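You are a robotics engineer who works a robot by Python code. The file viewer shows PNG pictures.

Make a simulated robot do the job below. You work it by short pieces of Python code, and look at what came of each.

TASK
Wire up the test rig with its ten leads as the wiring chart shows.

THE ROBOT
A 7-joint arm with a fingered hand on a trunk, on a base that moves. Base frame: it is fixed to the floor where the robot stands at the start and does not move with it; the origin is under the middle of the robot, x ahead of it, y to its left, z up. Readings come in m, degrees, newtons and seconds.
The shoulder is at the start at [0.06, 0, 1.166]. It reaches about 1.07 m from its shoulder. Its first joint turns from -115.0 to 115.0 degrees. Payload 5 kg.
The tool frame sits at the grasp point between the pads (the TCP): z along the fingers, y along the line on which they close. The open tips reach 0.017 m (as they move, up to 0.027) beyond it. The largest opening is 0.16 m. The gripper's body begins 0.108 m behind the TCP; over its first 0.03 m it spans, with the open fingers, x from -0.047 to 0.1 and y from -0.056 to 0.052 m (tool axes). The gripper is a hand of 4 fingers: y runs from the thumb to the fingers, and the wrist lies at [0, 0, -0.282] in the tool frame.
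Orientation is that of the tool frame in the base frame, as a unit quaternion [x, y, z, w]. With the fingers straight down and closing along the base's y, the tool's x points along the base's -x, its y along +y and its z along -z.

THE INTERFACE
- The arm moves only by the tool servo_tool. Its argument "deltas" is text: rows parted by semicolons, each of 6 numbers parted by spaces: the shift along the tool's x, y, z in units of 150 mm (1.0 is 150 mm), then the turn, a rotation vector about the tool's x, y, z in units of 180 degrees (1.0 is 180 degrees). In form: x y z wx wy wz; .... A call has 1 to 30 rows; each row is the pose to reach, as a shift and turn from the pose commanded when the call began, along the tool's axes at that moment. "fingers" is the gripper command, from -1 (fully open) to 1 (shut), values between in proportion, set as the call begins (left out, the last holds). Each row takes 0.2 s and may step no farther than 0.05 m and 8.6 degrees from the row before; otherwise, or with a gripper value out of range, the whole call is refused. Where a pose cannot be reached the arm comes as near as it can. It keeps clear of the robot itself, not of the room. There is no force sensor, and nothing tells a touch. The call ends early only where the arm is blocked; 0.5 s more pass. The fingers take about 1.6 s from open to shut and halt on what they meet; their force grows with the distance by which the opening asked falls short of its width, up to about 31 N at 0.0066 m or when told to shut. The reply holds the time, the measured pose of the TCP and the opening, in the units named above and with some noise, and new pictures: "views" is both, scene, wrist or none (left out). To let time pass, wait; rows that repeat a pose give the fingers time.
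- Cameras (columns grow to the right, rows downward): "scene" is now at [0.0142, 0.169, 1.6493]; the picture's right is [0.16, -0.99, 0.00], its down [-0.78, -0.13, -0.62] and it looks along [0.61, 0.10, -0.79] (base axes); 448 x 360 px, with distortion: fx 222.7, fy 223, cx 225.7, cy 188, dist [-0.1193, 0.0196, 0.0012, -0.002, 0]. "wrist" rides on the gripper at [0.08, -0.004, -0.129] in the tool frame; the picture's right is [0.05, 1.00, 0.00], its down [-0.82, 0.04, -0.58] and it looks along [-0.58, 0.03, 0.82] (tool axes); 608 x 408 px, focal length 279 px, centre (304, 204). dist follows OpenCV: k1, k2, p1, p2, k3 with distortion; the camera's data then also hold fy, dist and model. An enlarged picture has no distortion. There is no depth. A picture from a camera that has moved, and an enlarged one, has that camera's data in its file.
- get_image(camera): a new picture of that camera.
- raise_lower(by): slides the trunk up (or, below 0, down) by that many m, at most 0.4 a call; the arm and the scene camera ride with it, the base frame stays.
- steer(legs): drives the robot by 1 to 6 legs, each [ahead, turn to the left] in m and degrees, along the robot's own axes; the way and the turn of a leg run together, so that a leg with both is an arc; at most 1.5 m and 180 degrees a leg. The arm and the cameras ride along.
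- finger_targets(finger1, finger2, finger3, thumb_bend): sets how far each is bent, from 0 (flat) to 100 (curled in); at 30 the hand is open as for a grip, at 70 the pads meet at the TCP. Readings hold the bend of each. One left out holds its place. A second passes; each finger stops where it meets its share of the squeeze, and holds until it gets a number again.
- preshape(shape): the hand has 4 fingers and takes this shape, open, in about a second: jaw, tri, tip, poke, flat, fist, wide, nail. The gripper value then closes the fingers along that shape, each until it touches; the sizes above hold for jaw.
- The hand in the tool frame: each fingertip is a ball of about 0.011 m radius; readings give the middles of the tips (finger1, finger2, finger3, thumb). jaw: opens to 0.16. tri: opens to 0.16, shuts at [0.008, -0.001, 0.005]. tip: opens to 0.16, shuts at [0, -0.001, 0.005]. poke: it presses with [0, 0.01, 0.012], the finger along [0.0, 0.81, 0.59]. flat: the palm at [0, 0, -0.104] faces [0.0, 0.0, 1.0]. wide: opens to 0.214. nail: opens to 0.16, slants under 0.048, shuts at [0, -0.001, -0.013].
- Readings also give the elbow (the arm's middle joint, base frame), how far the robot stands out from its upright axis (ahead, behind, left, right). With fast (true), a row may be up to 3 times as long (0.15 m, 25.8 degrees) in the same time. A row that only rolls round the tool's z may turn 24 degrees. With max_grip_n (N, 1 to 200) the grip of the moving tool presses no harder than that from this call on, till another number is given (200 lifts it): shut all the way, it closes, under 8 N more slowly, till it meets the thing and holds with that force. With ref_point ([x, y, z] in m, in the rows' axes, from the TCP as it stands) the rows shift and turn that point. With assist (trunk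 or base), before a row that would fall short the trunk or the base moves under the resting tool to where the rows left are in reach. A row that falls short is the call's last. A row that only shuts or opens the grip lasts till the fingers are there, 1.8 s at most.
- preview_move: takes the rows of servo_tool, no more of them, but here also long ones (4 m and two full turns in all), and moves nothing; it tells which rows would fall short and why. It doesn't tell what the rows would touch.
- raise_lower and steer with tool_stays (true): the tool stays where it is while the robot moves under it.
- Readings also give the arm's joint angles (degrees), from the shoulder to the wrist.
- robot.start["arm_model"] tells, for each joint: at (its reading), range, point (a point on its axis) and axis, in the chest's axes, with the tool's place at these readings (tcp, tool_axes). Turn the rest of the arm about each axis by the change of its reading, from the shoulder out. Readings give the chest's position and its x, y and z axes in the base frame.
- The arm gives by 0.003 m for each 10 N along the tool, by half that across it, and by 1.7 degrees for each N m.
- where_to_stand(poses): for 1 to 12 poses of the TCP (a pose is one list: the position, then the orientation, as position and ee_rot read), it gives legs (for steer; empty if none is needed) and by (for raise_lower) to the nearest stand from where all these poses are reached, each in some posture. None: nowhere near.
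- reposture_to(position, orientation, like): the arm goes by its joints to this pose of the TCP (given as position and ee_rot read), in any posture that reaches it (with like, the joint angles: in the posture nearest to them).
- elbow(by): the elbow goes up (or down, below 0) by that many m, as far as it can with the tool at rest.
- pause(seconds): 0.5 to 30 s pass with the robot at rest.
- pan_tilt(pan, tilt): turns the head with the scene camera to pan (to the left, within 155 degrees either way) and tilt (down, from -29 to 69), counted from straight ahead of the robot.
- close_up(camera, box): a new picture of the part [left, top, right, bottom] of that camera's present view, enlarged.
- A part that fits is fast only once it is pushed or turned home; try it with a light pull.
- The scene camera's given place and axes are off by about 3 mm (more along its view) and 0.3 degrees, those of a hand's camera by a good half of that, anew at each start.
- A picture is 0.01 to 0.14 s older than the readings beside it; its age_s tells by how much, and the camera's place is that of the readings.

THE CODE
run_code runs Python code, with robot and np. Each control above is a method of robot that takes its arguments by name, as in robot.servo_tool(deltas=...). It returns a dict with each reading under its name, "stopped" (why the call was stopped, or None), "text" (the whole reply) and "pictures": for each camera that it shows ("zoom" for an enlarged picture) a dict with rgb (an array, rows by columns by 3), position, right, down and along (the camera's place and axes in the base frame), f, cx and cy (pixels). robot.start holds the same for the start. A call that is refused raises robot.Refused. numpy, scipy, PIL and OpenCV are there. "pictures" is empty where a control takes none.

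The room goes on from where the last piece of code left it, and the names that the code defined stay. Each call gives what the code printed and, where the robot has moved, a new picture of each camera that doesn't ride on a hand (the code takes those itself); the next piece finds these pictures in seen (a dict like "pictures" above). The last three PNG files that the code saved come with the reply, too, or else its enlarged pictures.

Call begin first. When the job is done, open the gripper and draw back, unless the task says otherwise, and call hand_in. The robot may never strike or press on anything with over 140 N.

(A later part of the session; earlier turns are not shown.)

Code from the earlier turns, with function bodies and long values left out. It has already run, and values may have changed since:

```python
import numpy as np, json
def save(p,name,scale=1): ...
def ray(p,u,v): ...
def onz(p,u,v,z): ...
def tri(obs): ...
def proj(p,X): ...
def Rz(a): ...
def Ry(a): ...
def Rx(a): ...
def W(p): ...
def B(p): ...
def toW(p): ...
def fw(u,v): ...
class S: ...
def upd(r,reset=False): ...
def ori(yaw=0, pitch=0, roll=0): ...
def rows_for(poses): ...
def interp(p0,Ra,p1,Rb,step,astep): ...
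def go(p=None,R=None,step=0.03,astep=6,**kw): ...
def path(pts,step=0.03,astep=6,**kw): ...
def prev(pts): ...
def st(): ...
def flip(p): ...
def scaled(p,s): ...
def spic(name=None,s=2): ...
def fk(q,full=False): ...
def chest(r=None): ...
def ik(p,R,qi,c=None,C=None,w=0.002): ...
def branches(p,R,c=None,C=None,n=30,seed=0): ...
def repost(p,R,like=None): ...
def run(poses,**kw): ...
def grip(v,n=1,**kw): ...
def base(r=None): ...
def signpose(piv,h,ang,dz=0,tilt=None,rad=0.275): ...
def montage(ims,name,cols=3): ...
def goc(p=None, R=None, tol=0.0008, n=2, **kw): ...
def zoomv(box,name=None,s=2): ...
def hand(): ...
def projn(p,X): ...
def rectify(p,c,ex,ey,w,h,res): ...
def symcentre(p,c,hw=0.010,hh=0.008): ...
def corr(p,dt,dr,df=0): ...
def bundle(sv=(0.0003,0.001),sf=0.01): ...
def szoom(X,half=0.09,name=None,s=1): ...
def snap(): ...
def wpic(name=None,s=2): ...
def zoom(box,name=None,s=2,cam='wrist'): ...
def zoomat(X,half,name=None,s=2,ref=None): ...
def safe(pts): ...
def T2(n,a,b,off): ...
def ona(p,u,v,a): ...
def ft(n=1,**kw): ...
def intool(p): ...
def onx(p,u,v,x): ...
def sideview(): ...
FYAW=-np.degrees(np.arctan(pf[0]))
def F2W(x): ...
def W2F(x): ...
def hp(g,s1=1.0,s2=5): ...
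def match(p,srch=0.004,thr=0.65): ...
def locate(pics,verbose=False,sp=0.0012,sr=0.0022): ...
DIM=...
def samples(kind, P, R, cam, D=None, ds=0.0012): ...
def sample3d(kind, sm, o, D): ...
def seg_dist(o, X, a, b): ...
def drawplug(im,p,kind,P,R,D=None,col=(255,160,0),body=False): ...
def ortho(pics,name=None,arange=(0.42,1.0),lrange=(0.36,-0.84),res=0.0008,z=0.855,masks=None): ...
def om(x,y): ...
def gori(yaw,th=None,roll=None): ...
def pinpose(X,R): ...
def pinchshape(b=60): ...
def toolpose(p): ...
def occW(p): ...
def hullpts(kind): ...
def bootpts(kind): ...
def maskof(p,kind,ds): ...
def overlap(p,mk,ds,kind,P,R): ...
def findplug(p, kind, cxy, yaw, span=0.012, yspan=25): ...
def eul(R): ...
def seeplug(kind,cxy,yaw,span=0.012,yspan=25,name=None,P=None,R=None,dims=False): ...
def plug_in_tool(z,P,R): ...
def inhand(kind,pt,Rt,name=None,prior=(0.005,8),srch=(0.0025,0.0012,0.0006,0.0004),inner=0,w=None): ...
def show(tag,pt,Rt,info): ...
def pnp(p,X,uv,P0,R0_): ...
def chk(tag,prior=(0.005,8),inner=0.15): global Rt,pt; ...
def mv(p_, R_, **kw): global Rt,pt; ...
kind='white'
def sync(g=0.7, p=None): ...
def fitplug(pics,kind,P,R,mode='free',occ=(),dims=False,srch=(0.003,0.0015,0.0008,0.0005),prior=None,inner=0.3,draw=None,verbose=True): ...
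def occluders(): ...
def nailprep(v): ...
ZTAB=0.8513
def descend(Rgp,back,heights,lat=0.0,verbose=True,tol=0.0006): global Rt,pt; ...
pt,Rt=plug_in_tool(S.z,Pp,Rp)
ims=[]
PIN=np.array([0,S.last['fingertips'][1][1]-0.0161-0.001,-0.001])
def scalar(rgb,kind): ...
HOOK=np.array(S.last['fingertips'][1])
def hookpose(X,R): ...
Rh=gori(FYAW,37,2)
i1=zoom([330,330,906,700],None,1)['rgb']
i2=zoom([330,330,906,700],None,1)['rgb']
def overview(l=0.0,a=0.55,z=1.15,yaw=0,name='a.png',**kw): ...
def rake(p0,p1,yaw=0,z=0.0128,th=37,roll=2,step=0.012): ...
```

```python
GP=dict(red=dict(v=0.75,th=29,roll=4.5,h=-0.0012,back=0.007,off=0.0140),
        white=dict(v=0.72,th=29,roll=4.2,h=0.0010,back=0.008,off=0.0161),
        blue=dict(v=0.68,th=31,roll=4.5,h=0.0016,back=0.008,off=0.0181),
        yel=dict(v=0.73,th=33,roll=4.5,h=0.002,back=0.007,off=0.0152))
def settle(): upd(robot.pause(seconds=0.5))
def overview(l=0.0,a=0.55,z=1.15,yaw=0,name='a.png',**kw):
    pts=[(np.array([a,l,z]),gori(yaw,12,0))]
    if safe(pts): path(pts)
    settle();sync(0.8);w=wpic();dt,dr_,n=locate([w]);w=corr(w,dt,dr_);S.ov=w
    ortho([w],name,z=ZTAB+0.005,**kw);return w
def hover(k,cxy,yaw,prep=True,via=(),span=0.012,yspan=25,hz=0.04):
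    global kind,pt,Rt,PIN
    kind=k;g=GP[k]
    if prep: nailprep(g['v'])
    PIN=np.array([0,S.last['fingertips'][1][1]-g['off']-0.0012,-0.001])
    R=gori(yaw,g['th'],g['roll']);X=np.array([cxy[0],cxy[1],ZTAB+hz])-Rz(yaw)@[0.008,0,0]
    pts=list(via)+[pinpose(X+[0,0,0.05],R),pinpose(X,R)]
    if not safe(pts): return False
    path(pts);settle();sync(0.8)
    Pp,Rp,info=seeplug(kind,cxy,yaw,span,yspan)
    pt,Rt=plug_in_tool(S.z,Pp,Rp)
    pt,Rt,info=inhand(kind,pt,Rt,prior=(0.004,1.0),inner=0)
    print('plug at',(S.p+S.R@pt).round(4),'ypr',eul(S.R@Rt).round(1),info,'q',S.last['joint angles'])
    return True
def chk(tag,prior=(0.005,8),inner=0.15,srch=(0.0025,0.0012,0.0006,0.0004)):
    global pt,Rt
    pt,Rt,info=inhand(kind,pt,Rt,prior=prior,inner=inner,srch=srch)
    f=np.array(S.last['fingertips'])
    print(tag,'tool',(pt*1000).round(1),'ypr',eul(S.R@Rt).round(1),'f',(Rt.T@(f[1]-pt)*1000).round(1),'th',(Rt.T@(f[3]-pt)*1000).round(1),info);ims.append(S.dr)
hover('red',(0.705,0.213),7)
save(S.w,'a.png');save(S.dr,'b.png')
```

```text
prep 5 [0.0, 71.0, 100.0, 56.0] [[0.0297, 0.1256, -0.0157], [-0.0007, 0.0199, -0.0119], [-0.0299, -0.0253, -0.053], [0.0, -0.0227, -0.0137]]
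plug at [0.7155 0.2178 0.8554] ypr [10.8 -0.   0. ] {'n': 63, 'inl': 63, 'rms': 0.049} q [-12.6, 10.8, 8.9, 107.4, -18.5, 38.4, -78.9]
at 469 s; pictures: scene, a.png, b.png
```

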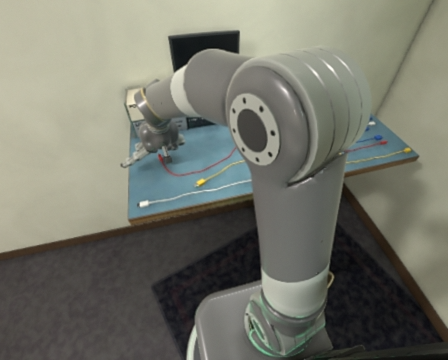

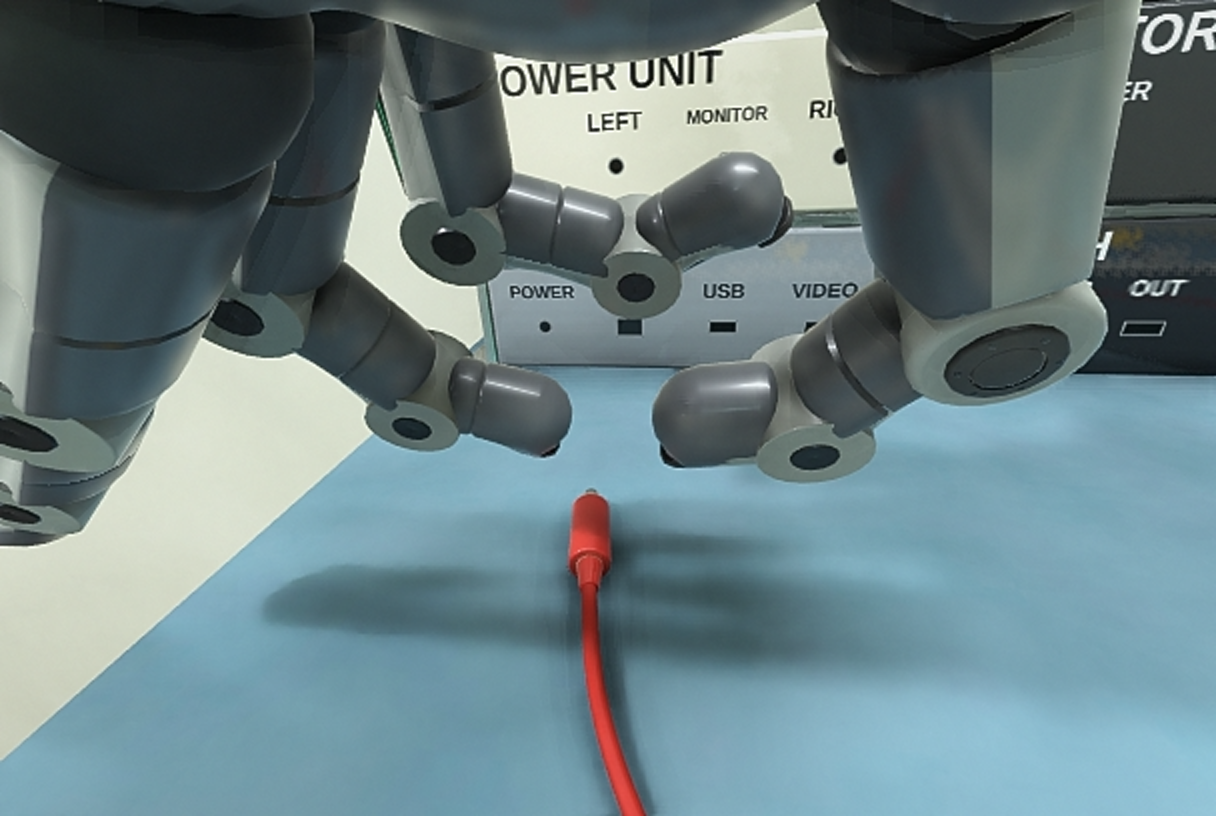

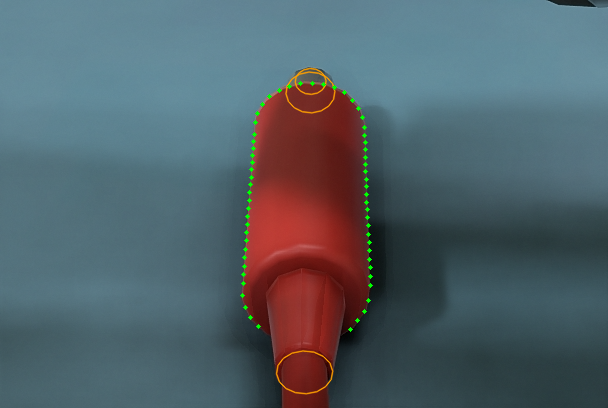

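```python
DIM['red']['W']=DIM['red']['H']=0.0118
LOGZ={}
def descend(Rgp,back,heights,lat=0.0,verbose=True,tol=0.0006):
    global pt,Rt
    hs=list(heights)+[heights[-1]]*3
    for i,h in enumerate(hs):
        Pw=S.p+S.R@pt;Rw=Rz(eul(S.R@Rt)[0])
        want=np.array([-(DIM[kind]['L']-back),lat,h])
        mv(*pinpose(Pw+Rw@want,Rgp),step=0.008);settle()
        pt,Rt,info=inhand(kind,pt,Rt,prior=(0.01,0.5))
        Rw=Rz(eul(S.R@Rt)[0]);got=Rw.T@S.R@(PIN-pt)
        t_,R_=toolpose(S.z);zc=(t_+R_@pt)[2];zr=(S.mp+S.mR@pt)[2]
        if verbose: print('h',h,'PIN in plug',(got*1000).round(1),'read err',((S.mp-S.p)*1000).round(1),'axis z mm',round((zc-ZTAB)*1e3,1),round((zr-ZTAB)*1e3,1),info['inl'],'/',info['n'])
        if i>=len(heights)-1 and abs(got[2]-h)<tol and abs(got[1]-lat)<0.001 and abs(got[0]-want[0])<0.0012: return True
        if i>=len(heights) and got[2]-h>0.0008 and prevz-got[2]<0.0003: print('touch');return False
        prevz=got[2]
    return False
def pick(force=10,lift=0.015,h=None,back=None,**o):
    global ims,pt,Rt
    g=dict(GP[kind]);g.update(o);ims=[]
    h=g['h'] if h is None else h;back=g['back'] if back is None else back
    Rgp=gori(eul(S.R@Rt)[0],g['th'],g['roll'])
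    descend(Rgp,back,(0.012,h+0.0012,h));ims.append(S.dr)
    run([(S.p,S.R)],max_grip_n=force)
    ft(1,thumb_bend=79);settle();print(S.last['bend'],S.last['fingertips'])
    pt=pt+[0,S.last['fingertips'][1][1]-g['off']-pt[1],0]
    chk('shut')
    if lift:
        go(S.p+[0,0,lift],step=0.006);settle()
        pt=pt+[0,S.last['fingertips'][1][1]-g['off']-pt[1],0]
        chk('lift');settle();settle();chk('wait',srch=(0.001,0.0005,0.0004))
    montage(ims,'a.png',2)
pick()
```

```text
h 0.012 PIN in plug [-16.6   1.8   9.7] read err [ 1.7  1.1 -1.4] axis z mm 4.6 5.1 57 / 63
h 0.0 PIN in plug [-18.4  -0.7   0.3] read err [ 0.7  0.2 -0.5] axis z mm 6.2 5.7 41 / 45
h -0.0012 PIN in plug [-21.7   0.2  -1.1] read err [ 0.5  2.1 -1.2] axis z mm 5.6 4.9 45 / 45
h -0.0012 PIN in plug [-20.1  -0.3  -1.8] read err [-0.5 -0.2 -1.2] axis z mm 5.4 5.5 39 / 41
h -0.0012 PIN in plug [-19.9  -0.1  -1. ] read err [-0.1  1.3 -1.7] axis z mm 5.2 4.9 42 / 44
[0.0, 68.0, 100.0, 72.0] [[0.0297, 0.1256, -0.0157], [0.0004, 0.0236, -0.0111], [-0.0299, -0.0253, -0.053], [-0.0003, 0.0011, -0.0168]]
fit: too few edges 0
shut tool [-17.9   9.6   7.8] ypr [11.1  0.4  0. ] f [-25.1  13.5   8.5] th [-27.5  -9.3  12.1] {'n': 0, 'rms': 9, 'inl': 0}
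fit: too few edges 0
lift tool [-17.9   9.6   7.8] ypr [11.1  0.4  0. ] f [-25.1  13.5   8.5] th [-28.3  -6.3  12.7] {'n': 0, 'rms': 9, 'inl': 0}
fit: too few edges 0
wait tool [-17.9   9.6   7.8] ypr [11.1  0.4  0. ] f [-25.1  13.5   8.5] th [-28.3  -6.3  12.7] {'n': 0, 'rms': 9, 'inl': 0}
at 481 s; pictures: scene, a.png
```

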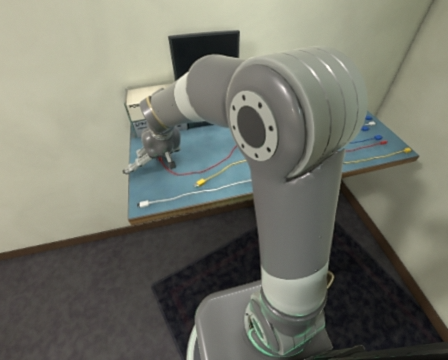

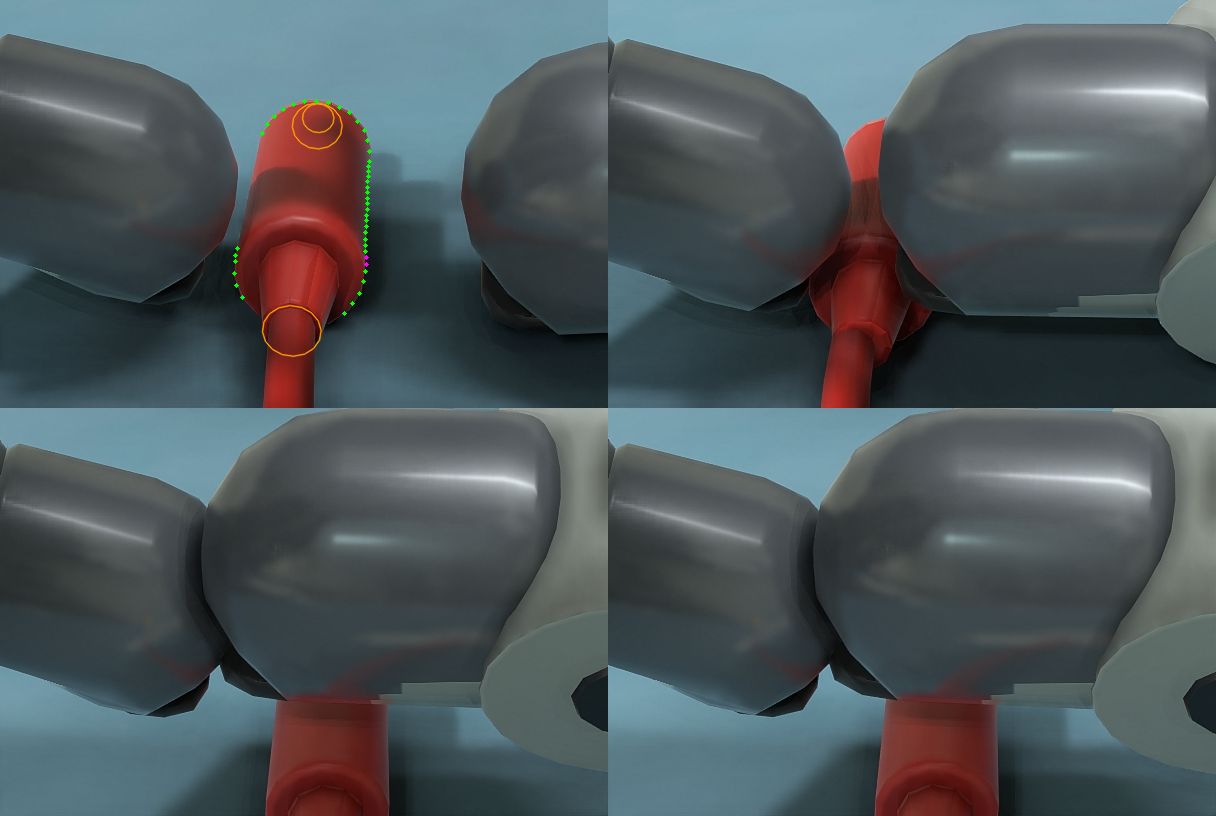

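```python
go(S.p+[0,0,0.02],step=0.01)
GP['red'].update(v=0.77,th=27,roll=4.0,h=-0.0022,off=0.0142,tb=76)
def pick(force=10,lift=0.015,h=None,back=None,**o):
    global ims,pt,Rt
    g=dict(GP[kind]);g.update(o);ims=[]
    h=g['h'] if h is None else h;back=g['back'] if back is None else back
    Rgp=gori(eul(S.R@Rt)[0],g['th'],g['roll'])
    descend(Rgp,back,(0.012,h+0.0012,h));ims.append(S.dr)
    run([(S.p,S.R)],max_grip_n=force)
    ft(1,thumb_bend=g.get('tb',79));settle();print(S.last['bend'],S.last['fingertips'])
    pt=pt+[0,S.last['fingertips'][1][1]-g['off']-pt[1],0]
    chk('shut')
    if lift:
        go(S.p+[0,0,lift],step=0.006);settle();print(S.last['fingertips'])
        pt=pt+[0,S.last['fingertips'][1][1]-g['off']-pt[1],0]
        chk('lift');settle();settle();chk('wait',srch=(0.001,0.0005,0.0004))
    montage(ims,'a.png',2)
def occluders():
    f=np.array(S.last['fingertips'])
    return [(f[1],f[1]+[0,0.026,-0.008],0.0108),(f[3],f[3]+[0,-0.021,-0.007],0.0136),(f[1]+[0,-0.003,0.010],f[1]+[0,0,0.010],0.005),(f[3]+[0,0.005,0.012],f[3]+[0,0,0.012],0.005)]
hover('red',(0.703,0.219),10)
pick(force=5)
```

```text
prep 5 [0.0, 71.0, 100.0, 57.0] [[0.0297, 0.1264, -0.0157], [0.0001, 0.0188, -0.0122], [-0.03, -0.025, -0.0524], [0.0002, -0.0222, -0.0133]]
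plug at [0.7138 0.2208 0.8571] ypr [13.7  0.5 -0. ] {'n': 63, 'inl': 62, 'rms': 0.042} q [-11.0, 12.0, 10.9, 105.4, -17.5, 41.6, -83.8]
h 0.012 PIN in plug [-19.    0.7  12. ] read err [ 1.1  0.9 -0.9] axis z mm 5.4 5.0 60 / 63
h -0.0010000000000000002 PIN in plug [-20.4   0.1  -1.5] read err [-0.7  1.4 -1. ] axis z mm 5.8 5.4 54 / 54
h -0.0022 PIN in plug [-20.3   0.1  -1.4] read err [-1.1  1.4 -0.2] axis z mm 5.8 5.5 54 / 54
h -0.0022 PIN in plug [-19.    0.7  -2.2] read err [ 1.5  0.7 -0.3] axis z mm 5.8 5.3 61 / 62
[0.0, 71.0, 100.0, 60.0] [[0.0297, 0.1264, -0.0157], [0.0001, 0.0188, -0.0122], [-0.0299, -0.0251, -0.0535], [0.0001, -0.0192, -0.0123]]
shut tool [-17.8   3.9   6.9] ypr [13.9  0.4 -0. ] f [-24.6  14.3   9.8] th [-24.8 -23.6   7.2] {'n': 60, 'inl': 57, 'rms': 0.047}
[[0.0297, 0.1264, -0.0157], [0.0001, 0.0188, -0.0122], [-0.0299, -0.0251, -0.0535], [-0.0004, -0.0199, -0.0118]]
lift tool [-16.7   8.9  12.8] ypr [29.3  7.8  1.1] f [-24.8  15.9  11.7] th [-34.1 -21.5   8.3] {'n': 19, 'inl': 15, 'rms': 0.05}
wait tool [-14.4  11.7  18.3] ypr [38.3 17.1  3. ] f [-27.2  17.   12.8] th [-41.1 -18.7   7.4] {'n': 21, 'inl': 18, 'rms': 0.041}
at 503 s; pictures: scene, a.png
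```

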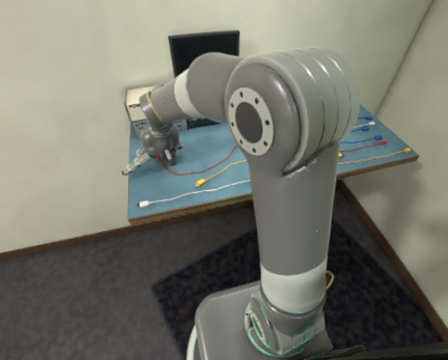

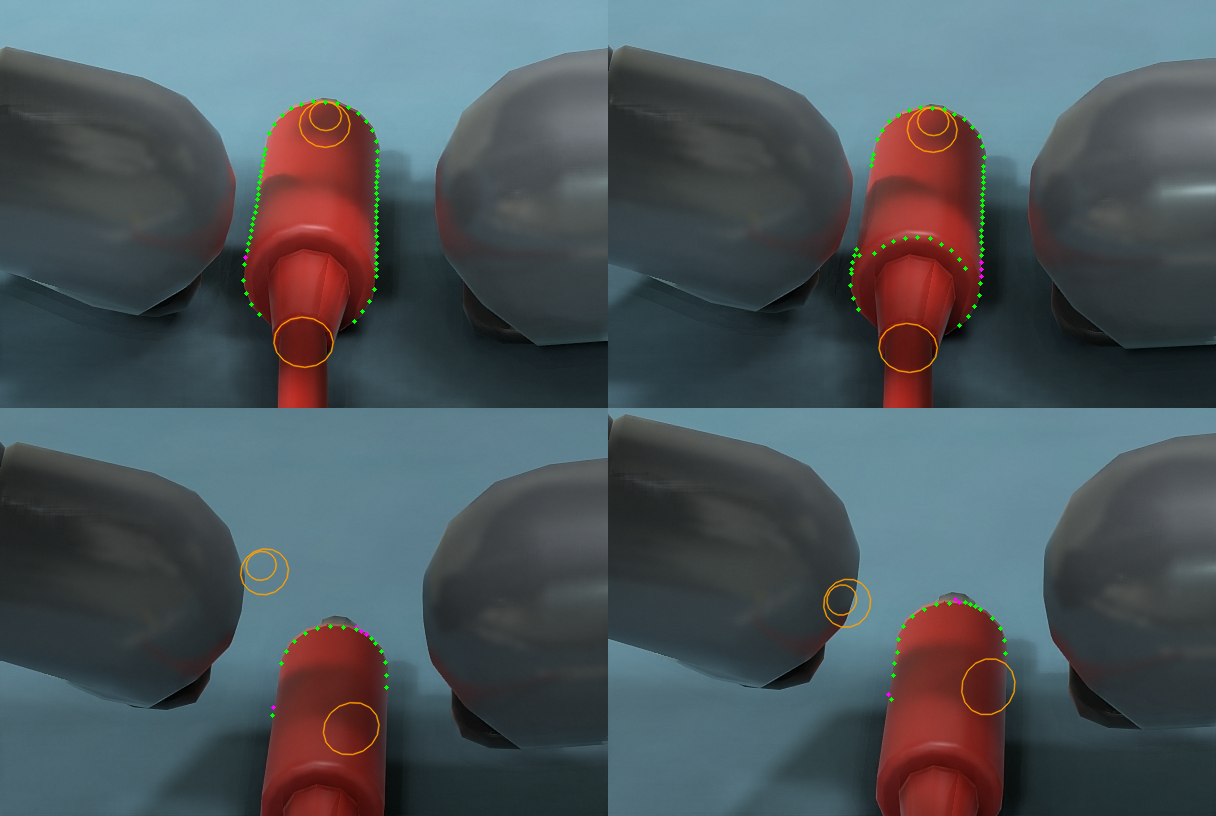

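```python
go(S.p+[0,0,0.015],step=0.01)
for tb,force in ((76,5),(79,5),(82,5)):
    nailprep(0.77);run([(S.p,S.R)],max_grip_n=force)
    out=[]
    for k_ in range(4):
        ft(1,thumb_bend=tb);out.append(S.last['fingertips'][3][1:])
        if out[-1][0]>-0.007:break
    print(tb,force,out,S.last['fingertips'][1])
```

```text
prep 5 [0.0, 71.0, 100.0, 58.0] [[0.0306, 0.1239, -0.015], [0.0, 0.0191, -0.0114], [-0.0298, -0.0252, -0.0521], [-0.0002, -0.0226, -0.014]]
76 5 [[-0.0117, -0.0141], [0.0001, -0.0147]] [0.0002, 0.02, -0.012]
prep 5 [0.0, 71.0, 100.0, 57.0] [[0.0299, 0.1264, -0.0156], [0.0001, 0.02, -0.0111], [-0.03, -0.0248, -0.053], [-0.0001, -0.0222, -0.0146]]
79 5 [[-0.0121, -0.0127], [0.0005, -0.0176]] [0.0003, 0.0213, -0.0106]
prep 5 [1.0, 71.0, 100.0, 57.0] [[0.0302, 0.1251, -0.0152], [0.0005, 0.0199, -0.0117], [-0.0298, -0.0249, -0.0523], [-0.0002, -0.0214, -0.0144]]
82 5 [[-0.0101, -0.0163], [0.0008, -0.0174]] [-0.0002, 0.0217, -0.0103]
at 545 s; pictures: scene
```

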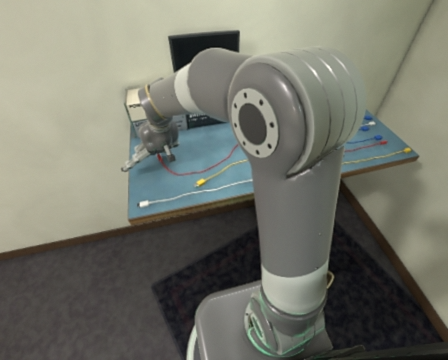

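```python
GP['red'].update(v=0.77,th=27,roll=4.0,h=-0.0022,mover='finger2',tb=82,offt=0.016)
def setpin():
    global PIN
    g=GP[kind];f=S.last['fingertips']
    if g.get('mover')=='finger2': PIN=np.array([0,f[3][1]+g['offt']+0.001,-0.001])
    else: PIN=np.array([0,f[1][1]-g['off']-0.0012,-0.001])
def hover(k,cxy,yaw,prep=True,via=(),span=0.012,yspan=25,hz=0.04):
    global kind,pt,Rt,PIN
    kind=k;g=GP[k]
    if prep: nailprep(g['v'])
    setpin()
    R=gori(yaw,g['th'],g['roll']);X=np.array([cxy[0],cxy[1],ZTAB+hz])-Rz(yaw)@[0.008,0,0]
    pts=list(via)+[pinpose(X+[0,0,0.04],R),pinpose(X,R)]
    if np.linalg.norm(S.p-pts[-1][0])<0.04: pts=pts[-1:]
    if not safe(pts): return False
    path(pts);settle();sync(0.8)
    Pp,Rp,info=seeplug(kind,cxy,yaw,span,yspan)
    pt,Rt=plug_in_tool(S.z,Pp,Rp)
    pt,Rt,info=inhand(kind,pt,Rt,prior=(0.004,1.0),inner=0)
    print('plug at',(S.p+S.R@pt).round(4),'ypr',eul(S.R@Rt).round(1),info,'q',S.last['joint angles'])
    return True
def recentre():
    global pt
    f=np.array(S.last['fingertips']);g=GP[kind]
    c=pt-Rt@[DIM[kind]['L']-0.008,0,0]
    pt=pt+[0,(f[1][1]+f[3][1])/2+(0.001 if kind=='red' else 0)-c[1],0]
def pick(force=10,lift=0.015,h=None,back=None,**o):
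    global ims,pt,Rt
    g=dict(GP[kind]);g.update(o);ims=[]
    h=g['h'] if h is None else h;back=g['back'] if back is None else back
    Rgp=gori(eul(S.R@Rt)[0],g['th'],g['roll'])
    descend(Rgp,back,(0.012,h+0.0012,h));ims.append(S.dr)
    run([(S.p,S.R)],max_grip_n=force)
    for k_ in range(3):
        ft(1,**{g.get('mover','thumb_bend'):g.get('tb',79)});f=S.last['fingertips'];print(f[1],f[3])
        if f[1][1]-f[3][1]<DIM[kind]['W']+0.0195:break
    settle();recentre();chk('shut')
    if lift:
        go(S.p+[0,0,lift],step=0.006);settle();print(S.last['fingertips'])
        recentre();chk('lift');settle();settle();chk('wait',srch=(0.001,0.0005,0.0004))
    montage(ims,'a.png',2)
hover('red',(0.701,0.218),13)
pick(force=6)
```

```text
prep 5 [0.0, 71.0, 100.0, 58.0] [[0.0301, 0.1256, -0.0164], [0.0, 0.0197, -0.012], [-0.0307, -0.0244, -0.0515], [0.0004, -0.0214, -0.0139]]
plug at [0.7132 0.2203 0.8563] ypr [13.6  0.4 -0.1] {'n': 63, 'inl': 62, 'rms': 0.047} q [-9.3, 11.8, 12.7, 105.3, -15.1, 41.4, -88.3]
h 0.012 PIN in plug [-20.7   0.6  10.8] read err [ 0.6  0.5 -1.6] axis z mm 5.9 4.5 57 / 57
h -0.0010000000000000002 PIN in plug [-18.8   0.2  -1.2] read err [ 0.4  0.1 -0.9] axis z mm 6.2 5.5 44 / 44
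h -0.0022 PIN in plug [-21.2   0.2  -2.1] read err [-0.1  1.  -1.4] axis z mm 5.7 4.8 51 / 51
[0.0, 0.0146, -0.0086] [-0.0001, -0.021, -0.0126]
[0.0006, 0.0127, -0.0078] [-0.0001, -0.021, -0.0126]
[0.0007, 0.0106, -0.0083] [0.0005, -0.0222, -0.0145]
shut tool [-19.1  -5.    7.7] ypr [13.8 -0.2 -0.1] f [-24.8  15.3   6.4] th [-26.6 -17.1   8.2] {'n': 33, 'inl': 32, 'rms': 0.042}
[[0.0301, 0.1256, -0.0164], [0.0002, 0.0101, -0.0075], [-0.0296, -0.0251, -0.0525], [0.0003, -0.0216, -0.0127]]
fit: too few edges 6
lift tool [-19.1  -4.7   7.7] ypr [13.8 -0.2 -0.1] f [-24.   14.5   5.9] th [-26.6 -17.4   8.2] {'n': 0, 'rms': 9, 'inl': 0}
wait tool [-19.5  -4.1   8.3] ypr [15.  -0.1 -0.1] f [-24.4  14.4   6.2] th [-28.4 -18.6   8.9] {'n': 12, 'inl': 10, 'rms': 0.028}
at 568 s; pictures: scene, a.png
```

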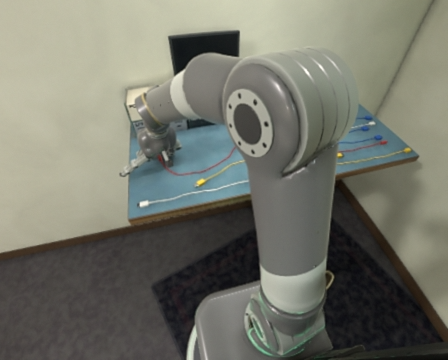

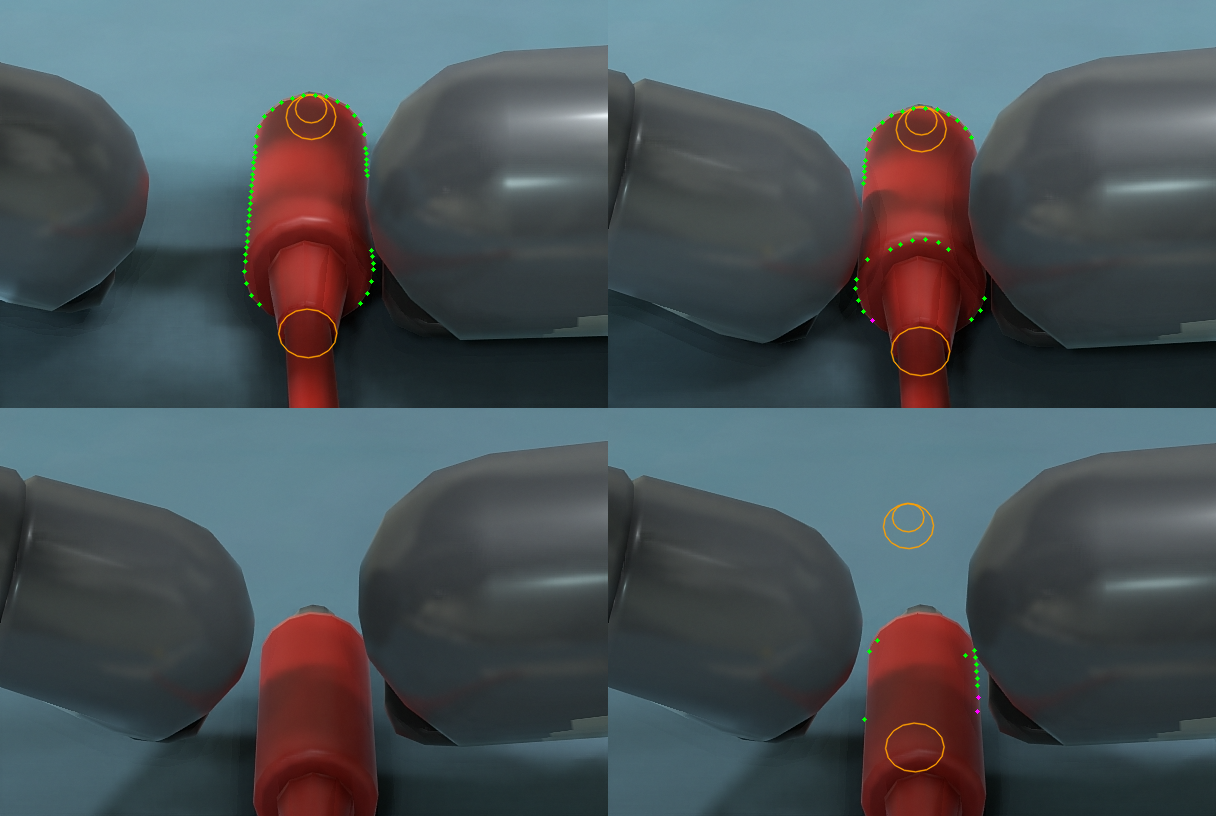

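```python
go(S.p+[0,0,0.015],step=0.01)
GP['red'].update(tb=90)
hover('red',(0.701,0.218),13)
pick(force=8)
```

```text
prep 5 [0.0, 71.0, 100.0, 57.0] [[0.0305, 0.1266, -0.0156], [0.0, 0.0191, -0.0121], [-0.0304, -0.0239, -0.0528], [0.0006, -0.0224, -0.015]]
plug at [0.7139 0.2197 0.8568] ypr [13.9  0.3 -0. ] {'n': 63, 'inl': 61, 'rms': 0.038} q [-10.1, 12.0, 12.7, 105.3, -16.7, 41.9, -86.5]
h 0.012 PIN in plug [-19.9  -0.3  11.8] read err [-0.   0.4  0.2] axis z mm 5.7 5.9 62 / 62
h -0.0010000000000000002 PIN in plug [-19.2  -0.5  -0.6] read err [ 1.3  1.6 -0.3] axis z mm 4.8 4.9 43 / 44
h -0.0022 PIN in plug [-20.5   0.2  -2.2] read err [1.2 0.1 0.1] axis z mm 5.1 5.4 39 / 39
[-0.0005, 0.0085, -0.0168] [-0.0006, -0.0215, -0.0146]
shut tool [-20.2  -5.3   7.3] ypr [17.4 -2.6 -0.1] f [-28.1  10.   14.4] th [-27.1 -15.1   8.6] {'n': 16, 'inl': 13, 'rms': 0.056}
[[0.0305, 0.1266, -0.0156], [0.0001, 0.0031, -0.0167], [-0.0304, -0.0239, -0.0528], [-0.0003, -0.0227, -0.0139]]
fit: too few edges 1
lift tool [-20.2  -7.6   7.3] ypr [17.4 -2.6 -0.1] f [-27.8  11.5  14.1] th [-27.8 -14.1  10. ] {'n': 0, 'rms': 9, 'inl': 0}
fit: too few edges 6
wait tool [-20.2  -7.6   7.3] ypr [17.4 -2.6 -0.1] f [-27.8  11.5  14.1] th [-27.8 -14.1  10. ] {'n': 0, 'rms': 9, 'inl': 0}
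at 589 s; pictures: scene, a.png
```

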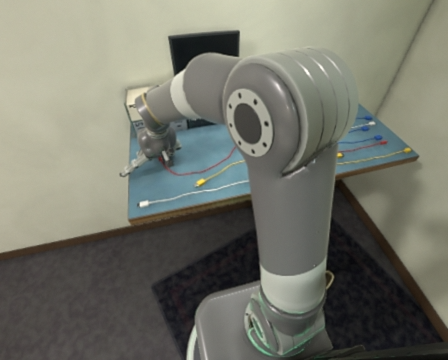

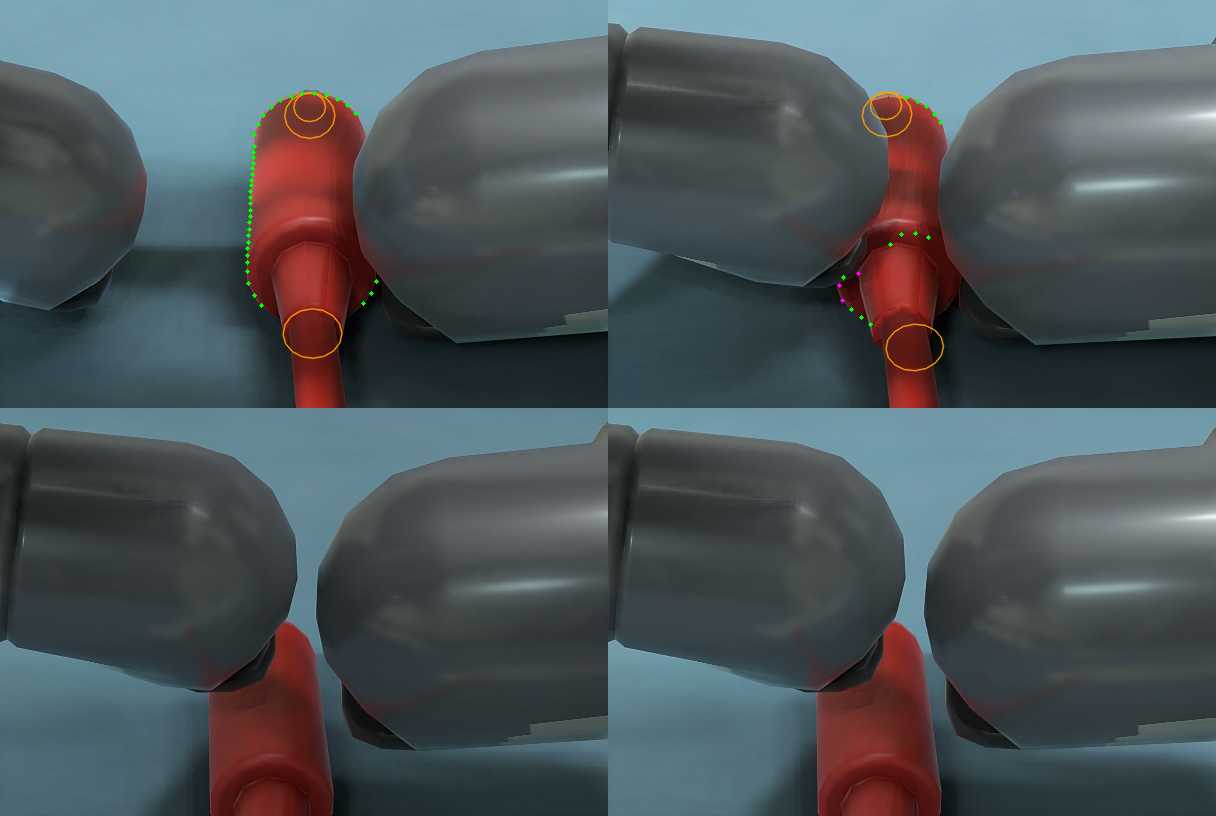

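```python
go(S.p+[0,0,0.015],step=0.01)
GP['red'].update(tb=84)
hover('red',(0.701,0.220),14)
pick(force=8)
```

```text
prep 5 [1.0, 71.0, 100.0, 58.0] [[0.0295, 0.1241, -0.0135], [0.0005, 0.0191, -0.0114], [-0.0301, -0.0247, -0.0519], [-0.0002, -0.022, -0.014]]
plug at [0.7147 0.2218 0.8565] ypr [16.5  0.2  0. ] {'n': 63, 'inl': 63, 'rms': 0.044} q [-9.2, 11.9, 13.3, 105.2, -16.0, 42.1, -88.5]
h 0.012 PIN in plug [-19.3  -0.4  12.8] read err [ 1.1 -1.2  0.1] axis z mm 6.2 4.4 62 / 62
h -0.0010000000000000002 PIN in plug [-19.    0.2  -2.7] read err [-1.4  1.4  0.2] axis z mm 5.2 6.2 40 / 41
h -0.0022 PIN in plug [-20.7   0.2  -1.6] read err [ 0.5  1.2 -1.2] axis z mm 4.9 4.2 40 / 42
[-0.0001, 0.0141, -0.0077] [-0.0005, -0.022, -0.014]
[0.0004, 0.0082, -0.0078] [-0.0005, -0.022, -0.014]
shut tool [-19.9  -5.9   9.1] ypr [16.8 -0.8  0. ] f [-24.4  13.6   7.3] th [-27.9 -17.9  10.7] {'n': 30, 'inl': 26, 'rms': 0.036}
[[0.0305, 0.1107, -0.0031], [-0.0001, 0.0047, -0.0081], [-0.0303, -0.0252, -0.0535], [0.0, -0.0216, -0.0134]]
fit: too few edges 0
lift tool [-19.9  -7.3   9.1] ypr [16.8 -0.8  0. ] f [-25.3  11.7   7.5] th [-27.9 -14.8  10.4] {'n': 0, 'rms': 9, 'inl': 0}
fit: too few edges 3
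wait tool [-19.9  -7.3   9.1] ypr [16.8 -0.8  0. ] f [-25.3  11.7   7.5] th [-28.4 -15.   12. ] {'n': 0, 'rms': 9, 'inl': 0}
at 612 s; pictures: scene, a.png
```

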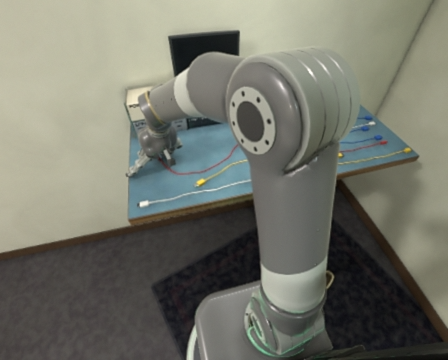

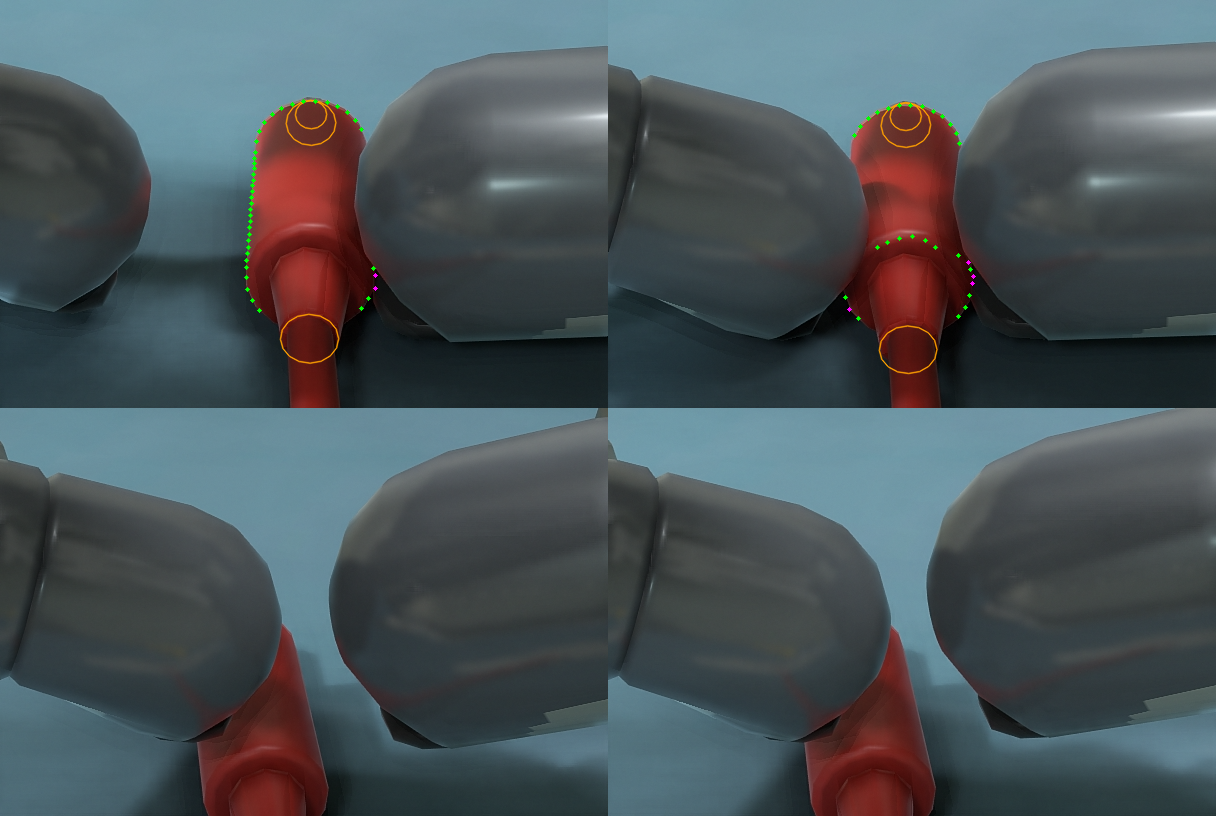

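```python
go(S.p+[0,0,0.02],step=0.01)
upd(robot.preshape(shape='nail'));grip(0.72,3,max_grip_n=200);grip(0.72,3);print(S.last['fingertips'])
GP0=dict(GP['red']);GP['red'].update(th=0,roll=0)
_setpin=setpin
def setpin():
    global PIN
    PIN=np.array([0,-0.0008,-0.001])
hover('red',(0.701,0.221),17,prep=False)
setpin=_setpin
ims=[]
descend(gori(eul(S.R@Rt)[0],0,0),0.011,(0.01,-0.003,-0.0065));ims.append(S.dr)
grip(1,1,max_grip_n=5);grip(1,3);print(S.last['fingertips']);chk('shut')
go(S.p+[0,0,0.015],step=0.006);settle();chk('lift');settle();settle();settle();chk('wait');print(S.last['fingertips'])
montage(ims,'a.png',2)
```

```text
[[0.0302, 0.1248, -0.0158], [0.0004, 0.0205, -0.0121], [-0.0296, 0.1236, -0.012], [0.0006, -0.0244, -0.0144]]
plug at [0.7152 0.2275 0.8572] ypr [23.   0.9 -0. ] {'n': 62, 'inl': 56, 'rms': 0.059} q [-12.3, 29.5, 12.6, 75.5, -32.9, 90.0, -108.5]
h 0.01 PIN in plug [-15.6   0.6   8.6] read err [-0.3  1.  -0.5] axis z mm 7.0 6.8 54 / 62
h -0.003 PIN in plug [-15.9   0.3  -1.5] read err [1.  2.  0.3] axis z mm 6.3 6.1 57 / 62
h -0.0065 PIN in plug [-16.   -0.4  -6.3] read err [0.6 0.1 2. ] axis z mm 5.9 7.6 55 / 62
[[0.0295, 0.1112, -0.0051], [-0.0003, 0.0115, -0.0117], [-0.0293, 0.1088, -0.0012], [0.0002, -0.0175, -0.0141]]
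shut tool [-14.9  -1.6  -7.8] ypr [23.2  4.  -0. ] f [-14.8  13.2   2.8] th [-15.5 -15.8   5.2] {'n': 40, 'inl': 37, 'rms': 0.033}
lift tool [-15.7  -1.6  -7. ] ypr [23.1  3.3 -0. ] f [-15.6  13.1   3.9] th [-16.3 -15.9   6.2] {'n': 40, 'inl': 36, 'rms': 0.044}
wait tool [-15.8  -1.6  -6.9] ypr [23.  3. -0.] f [-15.7  13.1   4. ] th [-16.3 -15.9   6.3] {'n': 39, 'inl': 35, 'rms': 0.047}
[[0.0304, 0.0992, 0.0015], [-0.0003, 0.0115, -0.0117], [-0.03, 0.1046, -0.0009], [0.0002, -0.0175, -0.0141]]
at 629 s; pictures: scene, a.png
```

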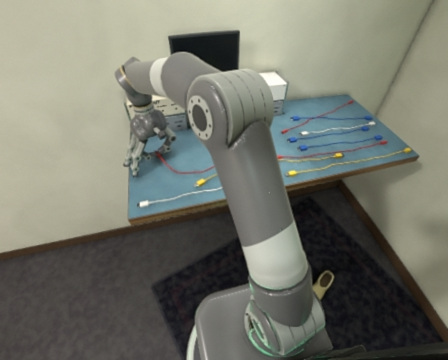

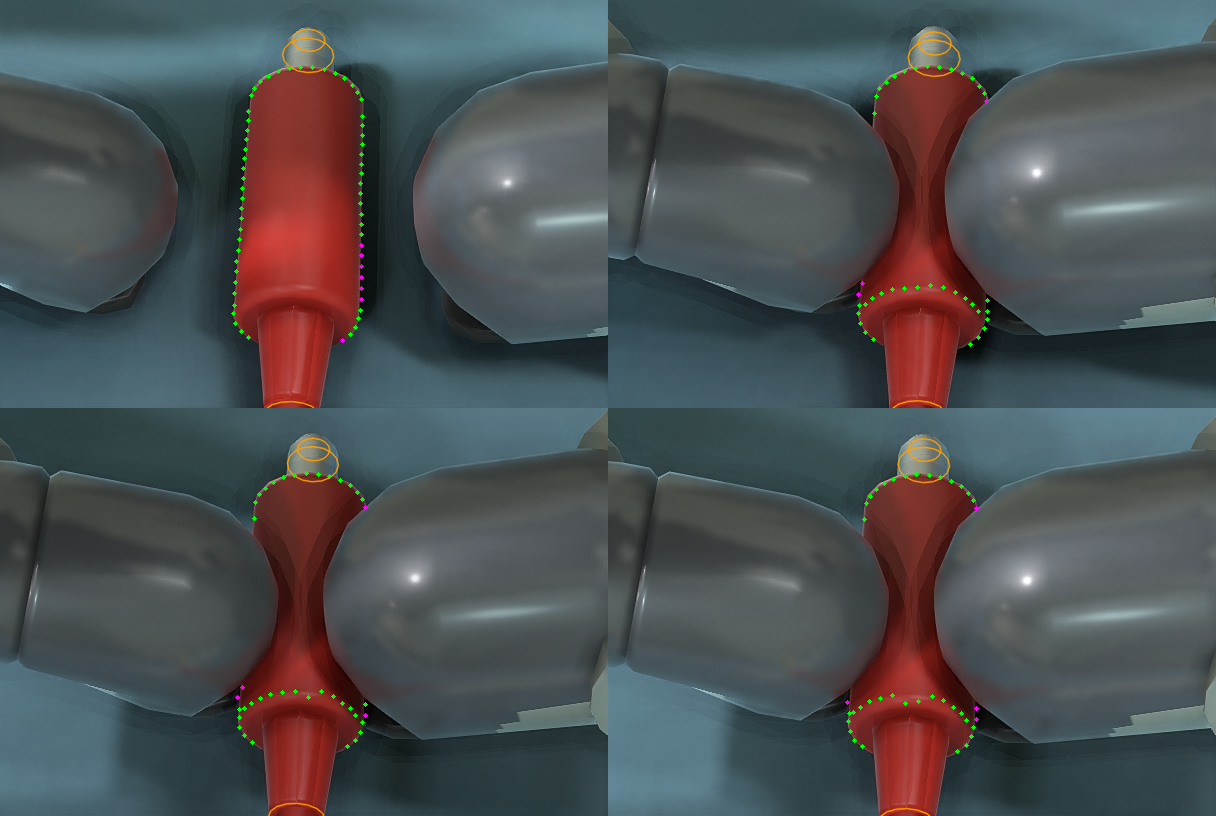

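```python
def carry(Pw,Rw,**kw):
    # bring the held plug to this pose
    R=Rw@Rt.T;return go(np.array(Pw)-R@pt,R,**kw)
def plugpose(Pw,Rw):
    R=Rw@Rt.T;return (np.array(Pw)-R@pt,R)
z0=S.p[2]
go([0.70,0.245,z0],gori(0,0,0),step=0.015)
go(S.p-[0,0,0.0135],step=0.005);grip(0.7,3);print(S.last['fingertips'])
go(S.p+[0,0,0.04],step=0.01)
GP['red']=dict(v=0.77,th=30,roll=0,h=-0.0034,back=0.008,off=0.0140,tb=78)
hover('red',(0.70,0.245),0);save(S.w,'b.png')
pick(force=8)
```

```text
[[0.0299, 0.1246, -0.0137], [-0.0003, 0.0219, -0.0116], [-0.0302, 0.1245, -0.0144], [0.0003, -0.0246, -0.0146]]
prep 5 [0.0, 71.0, 100.0, 58.0] [[0.0304, 0.125, -0.015], [-0.0004, 0.0198, -0.013], [-0.0296, -0.0255, -0.0521], [-0.0005, -0.0219, -0.0139]]
plug at [0.7167 0.2499 0.8555] ypr [18.3  0.5 -0. ] {'n': 63, 'inl': 63, 'rms': 0.031} q [-22.9, 13.1, 6.8, 104.3, -37.6, 44.9, -55.2]
h 0.012 PIN in plug [-20.    1.4  11.6] read err [-1.9 -0.4 -0.1] axis z mm 5.8 4.5 62 / 62
h -0.0021999999999999997 PIN in plug [-18.8  -0.2  -1.8] read err [-1.1 -0.8  1.1] axis z mm 4.6 5.3 51 / 52
h -0.0034 PIN in plug [-19.5   0.6  -3.1] read err [-0.8  0.5  1.3] axis z mm 4.6 5.2 60 / 61
[-0.0004, 0.0198, -0.013] [0.0008, -0.0193, -0.0131]
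[-0.0004, 0.0198, -0.013] [-0.0003, -0.0108, -0.013]
shut tool [-19.2   8.6   6.8] ypr [21.8 -0.6 -0. ] f [-26.1  14.    7. ] th [-28.  -16.2   7.5] {'n': 20, 'inl': 20, 'rms': 0.02}
[[0.0304, 0.125, -0.015], [0.0004, 0.0219, -0.0103], [-0.0296, -0.0255, -0.0521], [0.0004, -0.0065, -0.0125]]
fit: too few edges 6
lift tool [-19.2   9.9   6.8] ypr [21.8 -0.6 -0. ] f [-24.7  13.6   5.3] th [-27.5 -14.7   7.2] {'n': 0, 'rms': 9, 'inl': 0}
fit: too few edges 3
wait tool [-19.2   9.9   6.8] ypr [21.8 -0.6 -0. ] f [-24.7  13.6   5.3] th [-26.2 -13.4   6.6] {'n': 0, 'rms': 9, 'inl': 0}
at 656 s; pictures: scene, b.png, a.png
```

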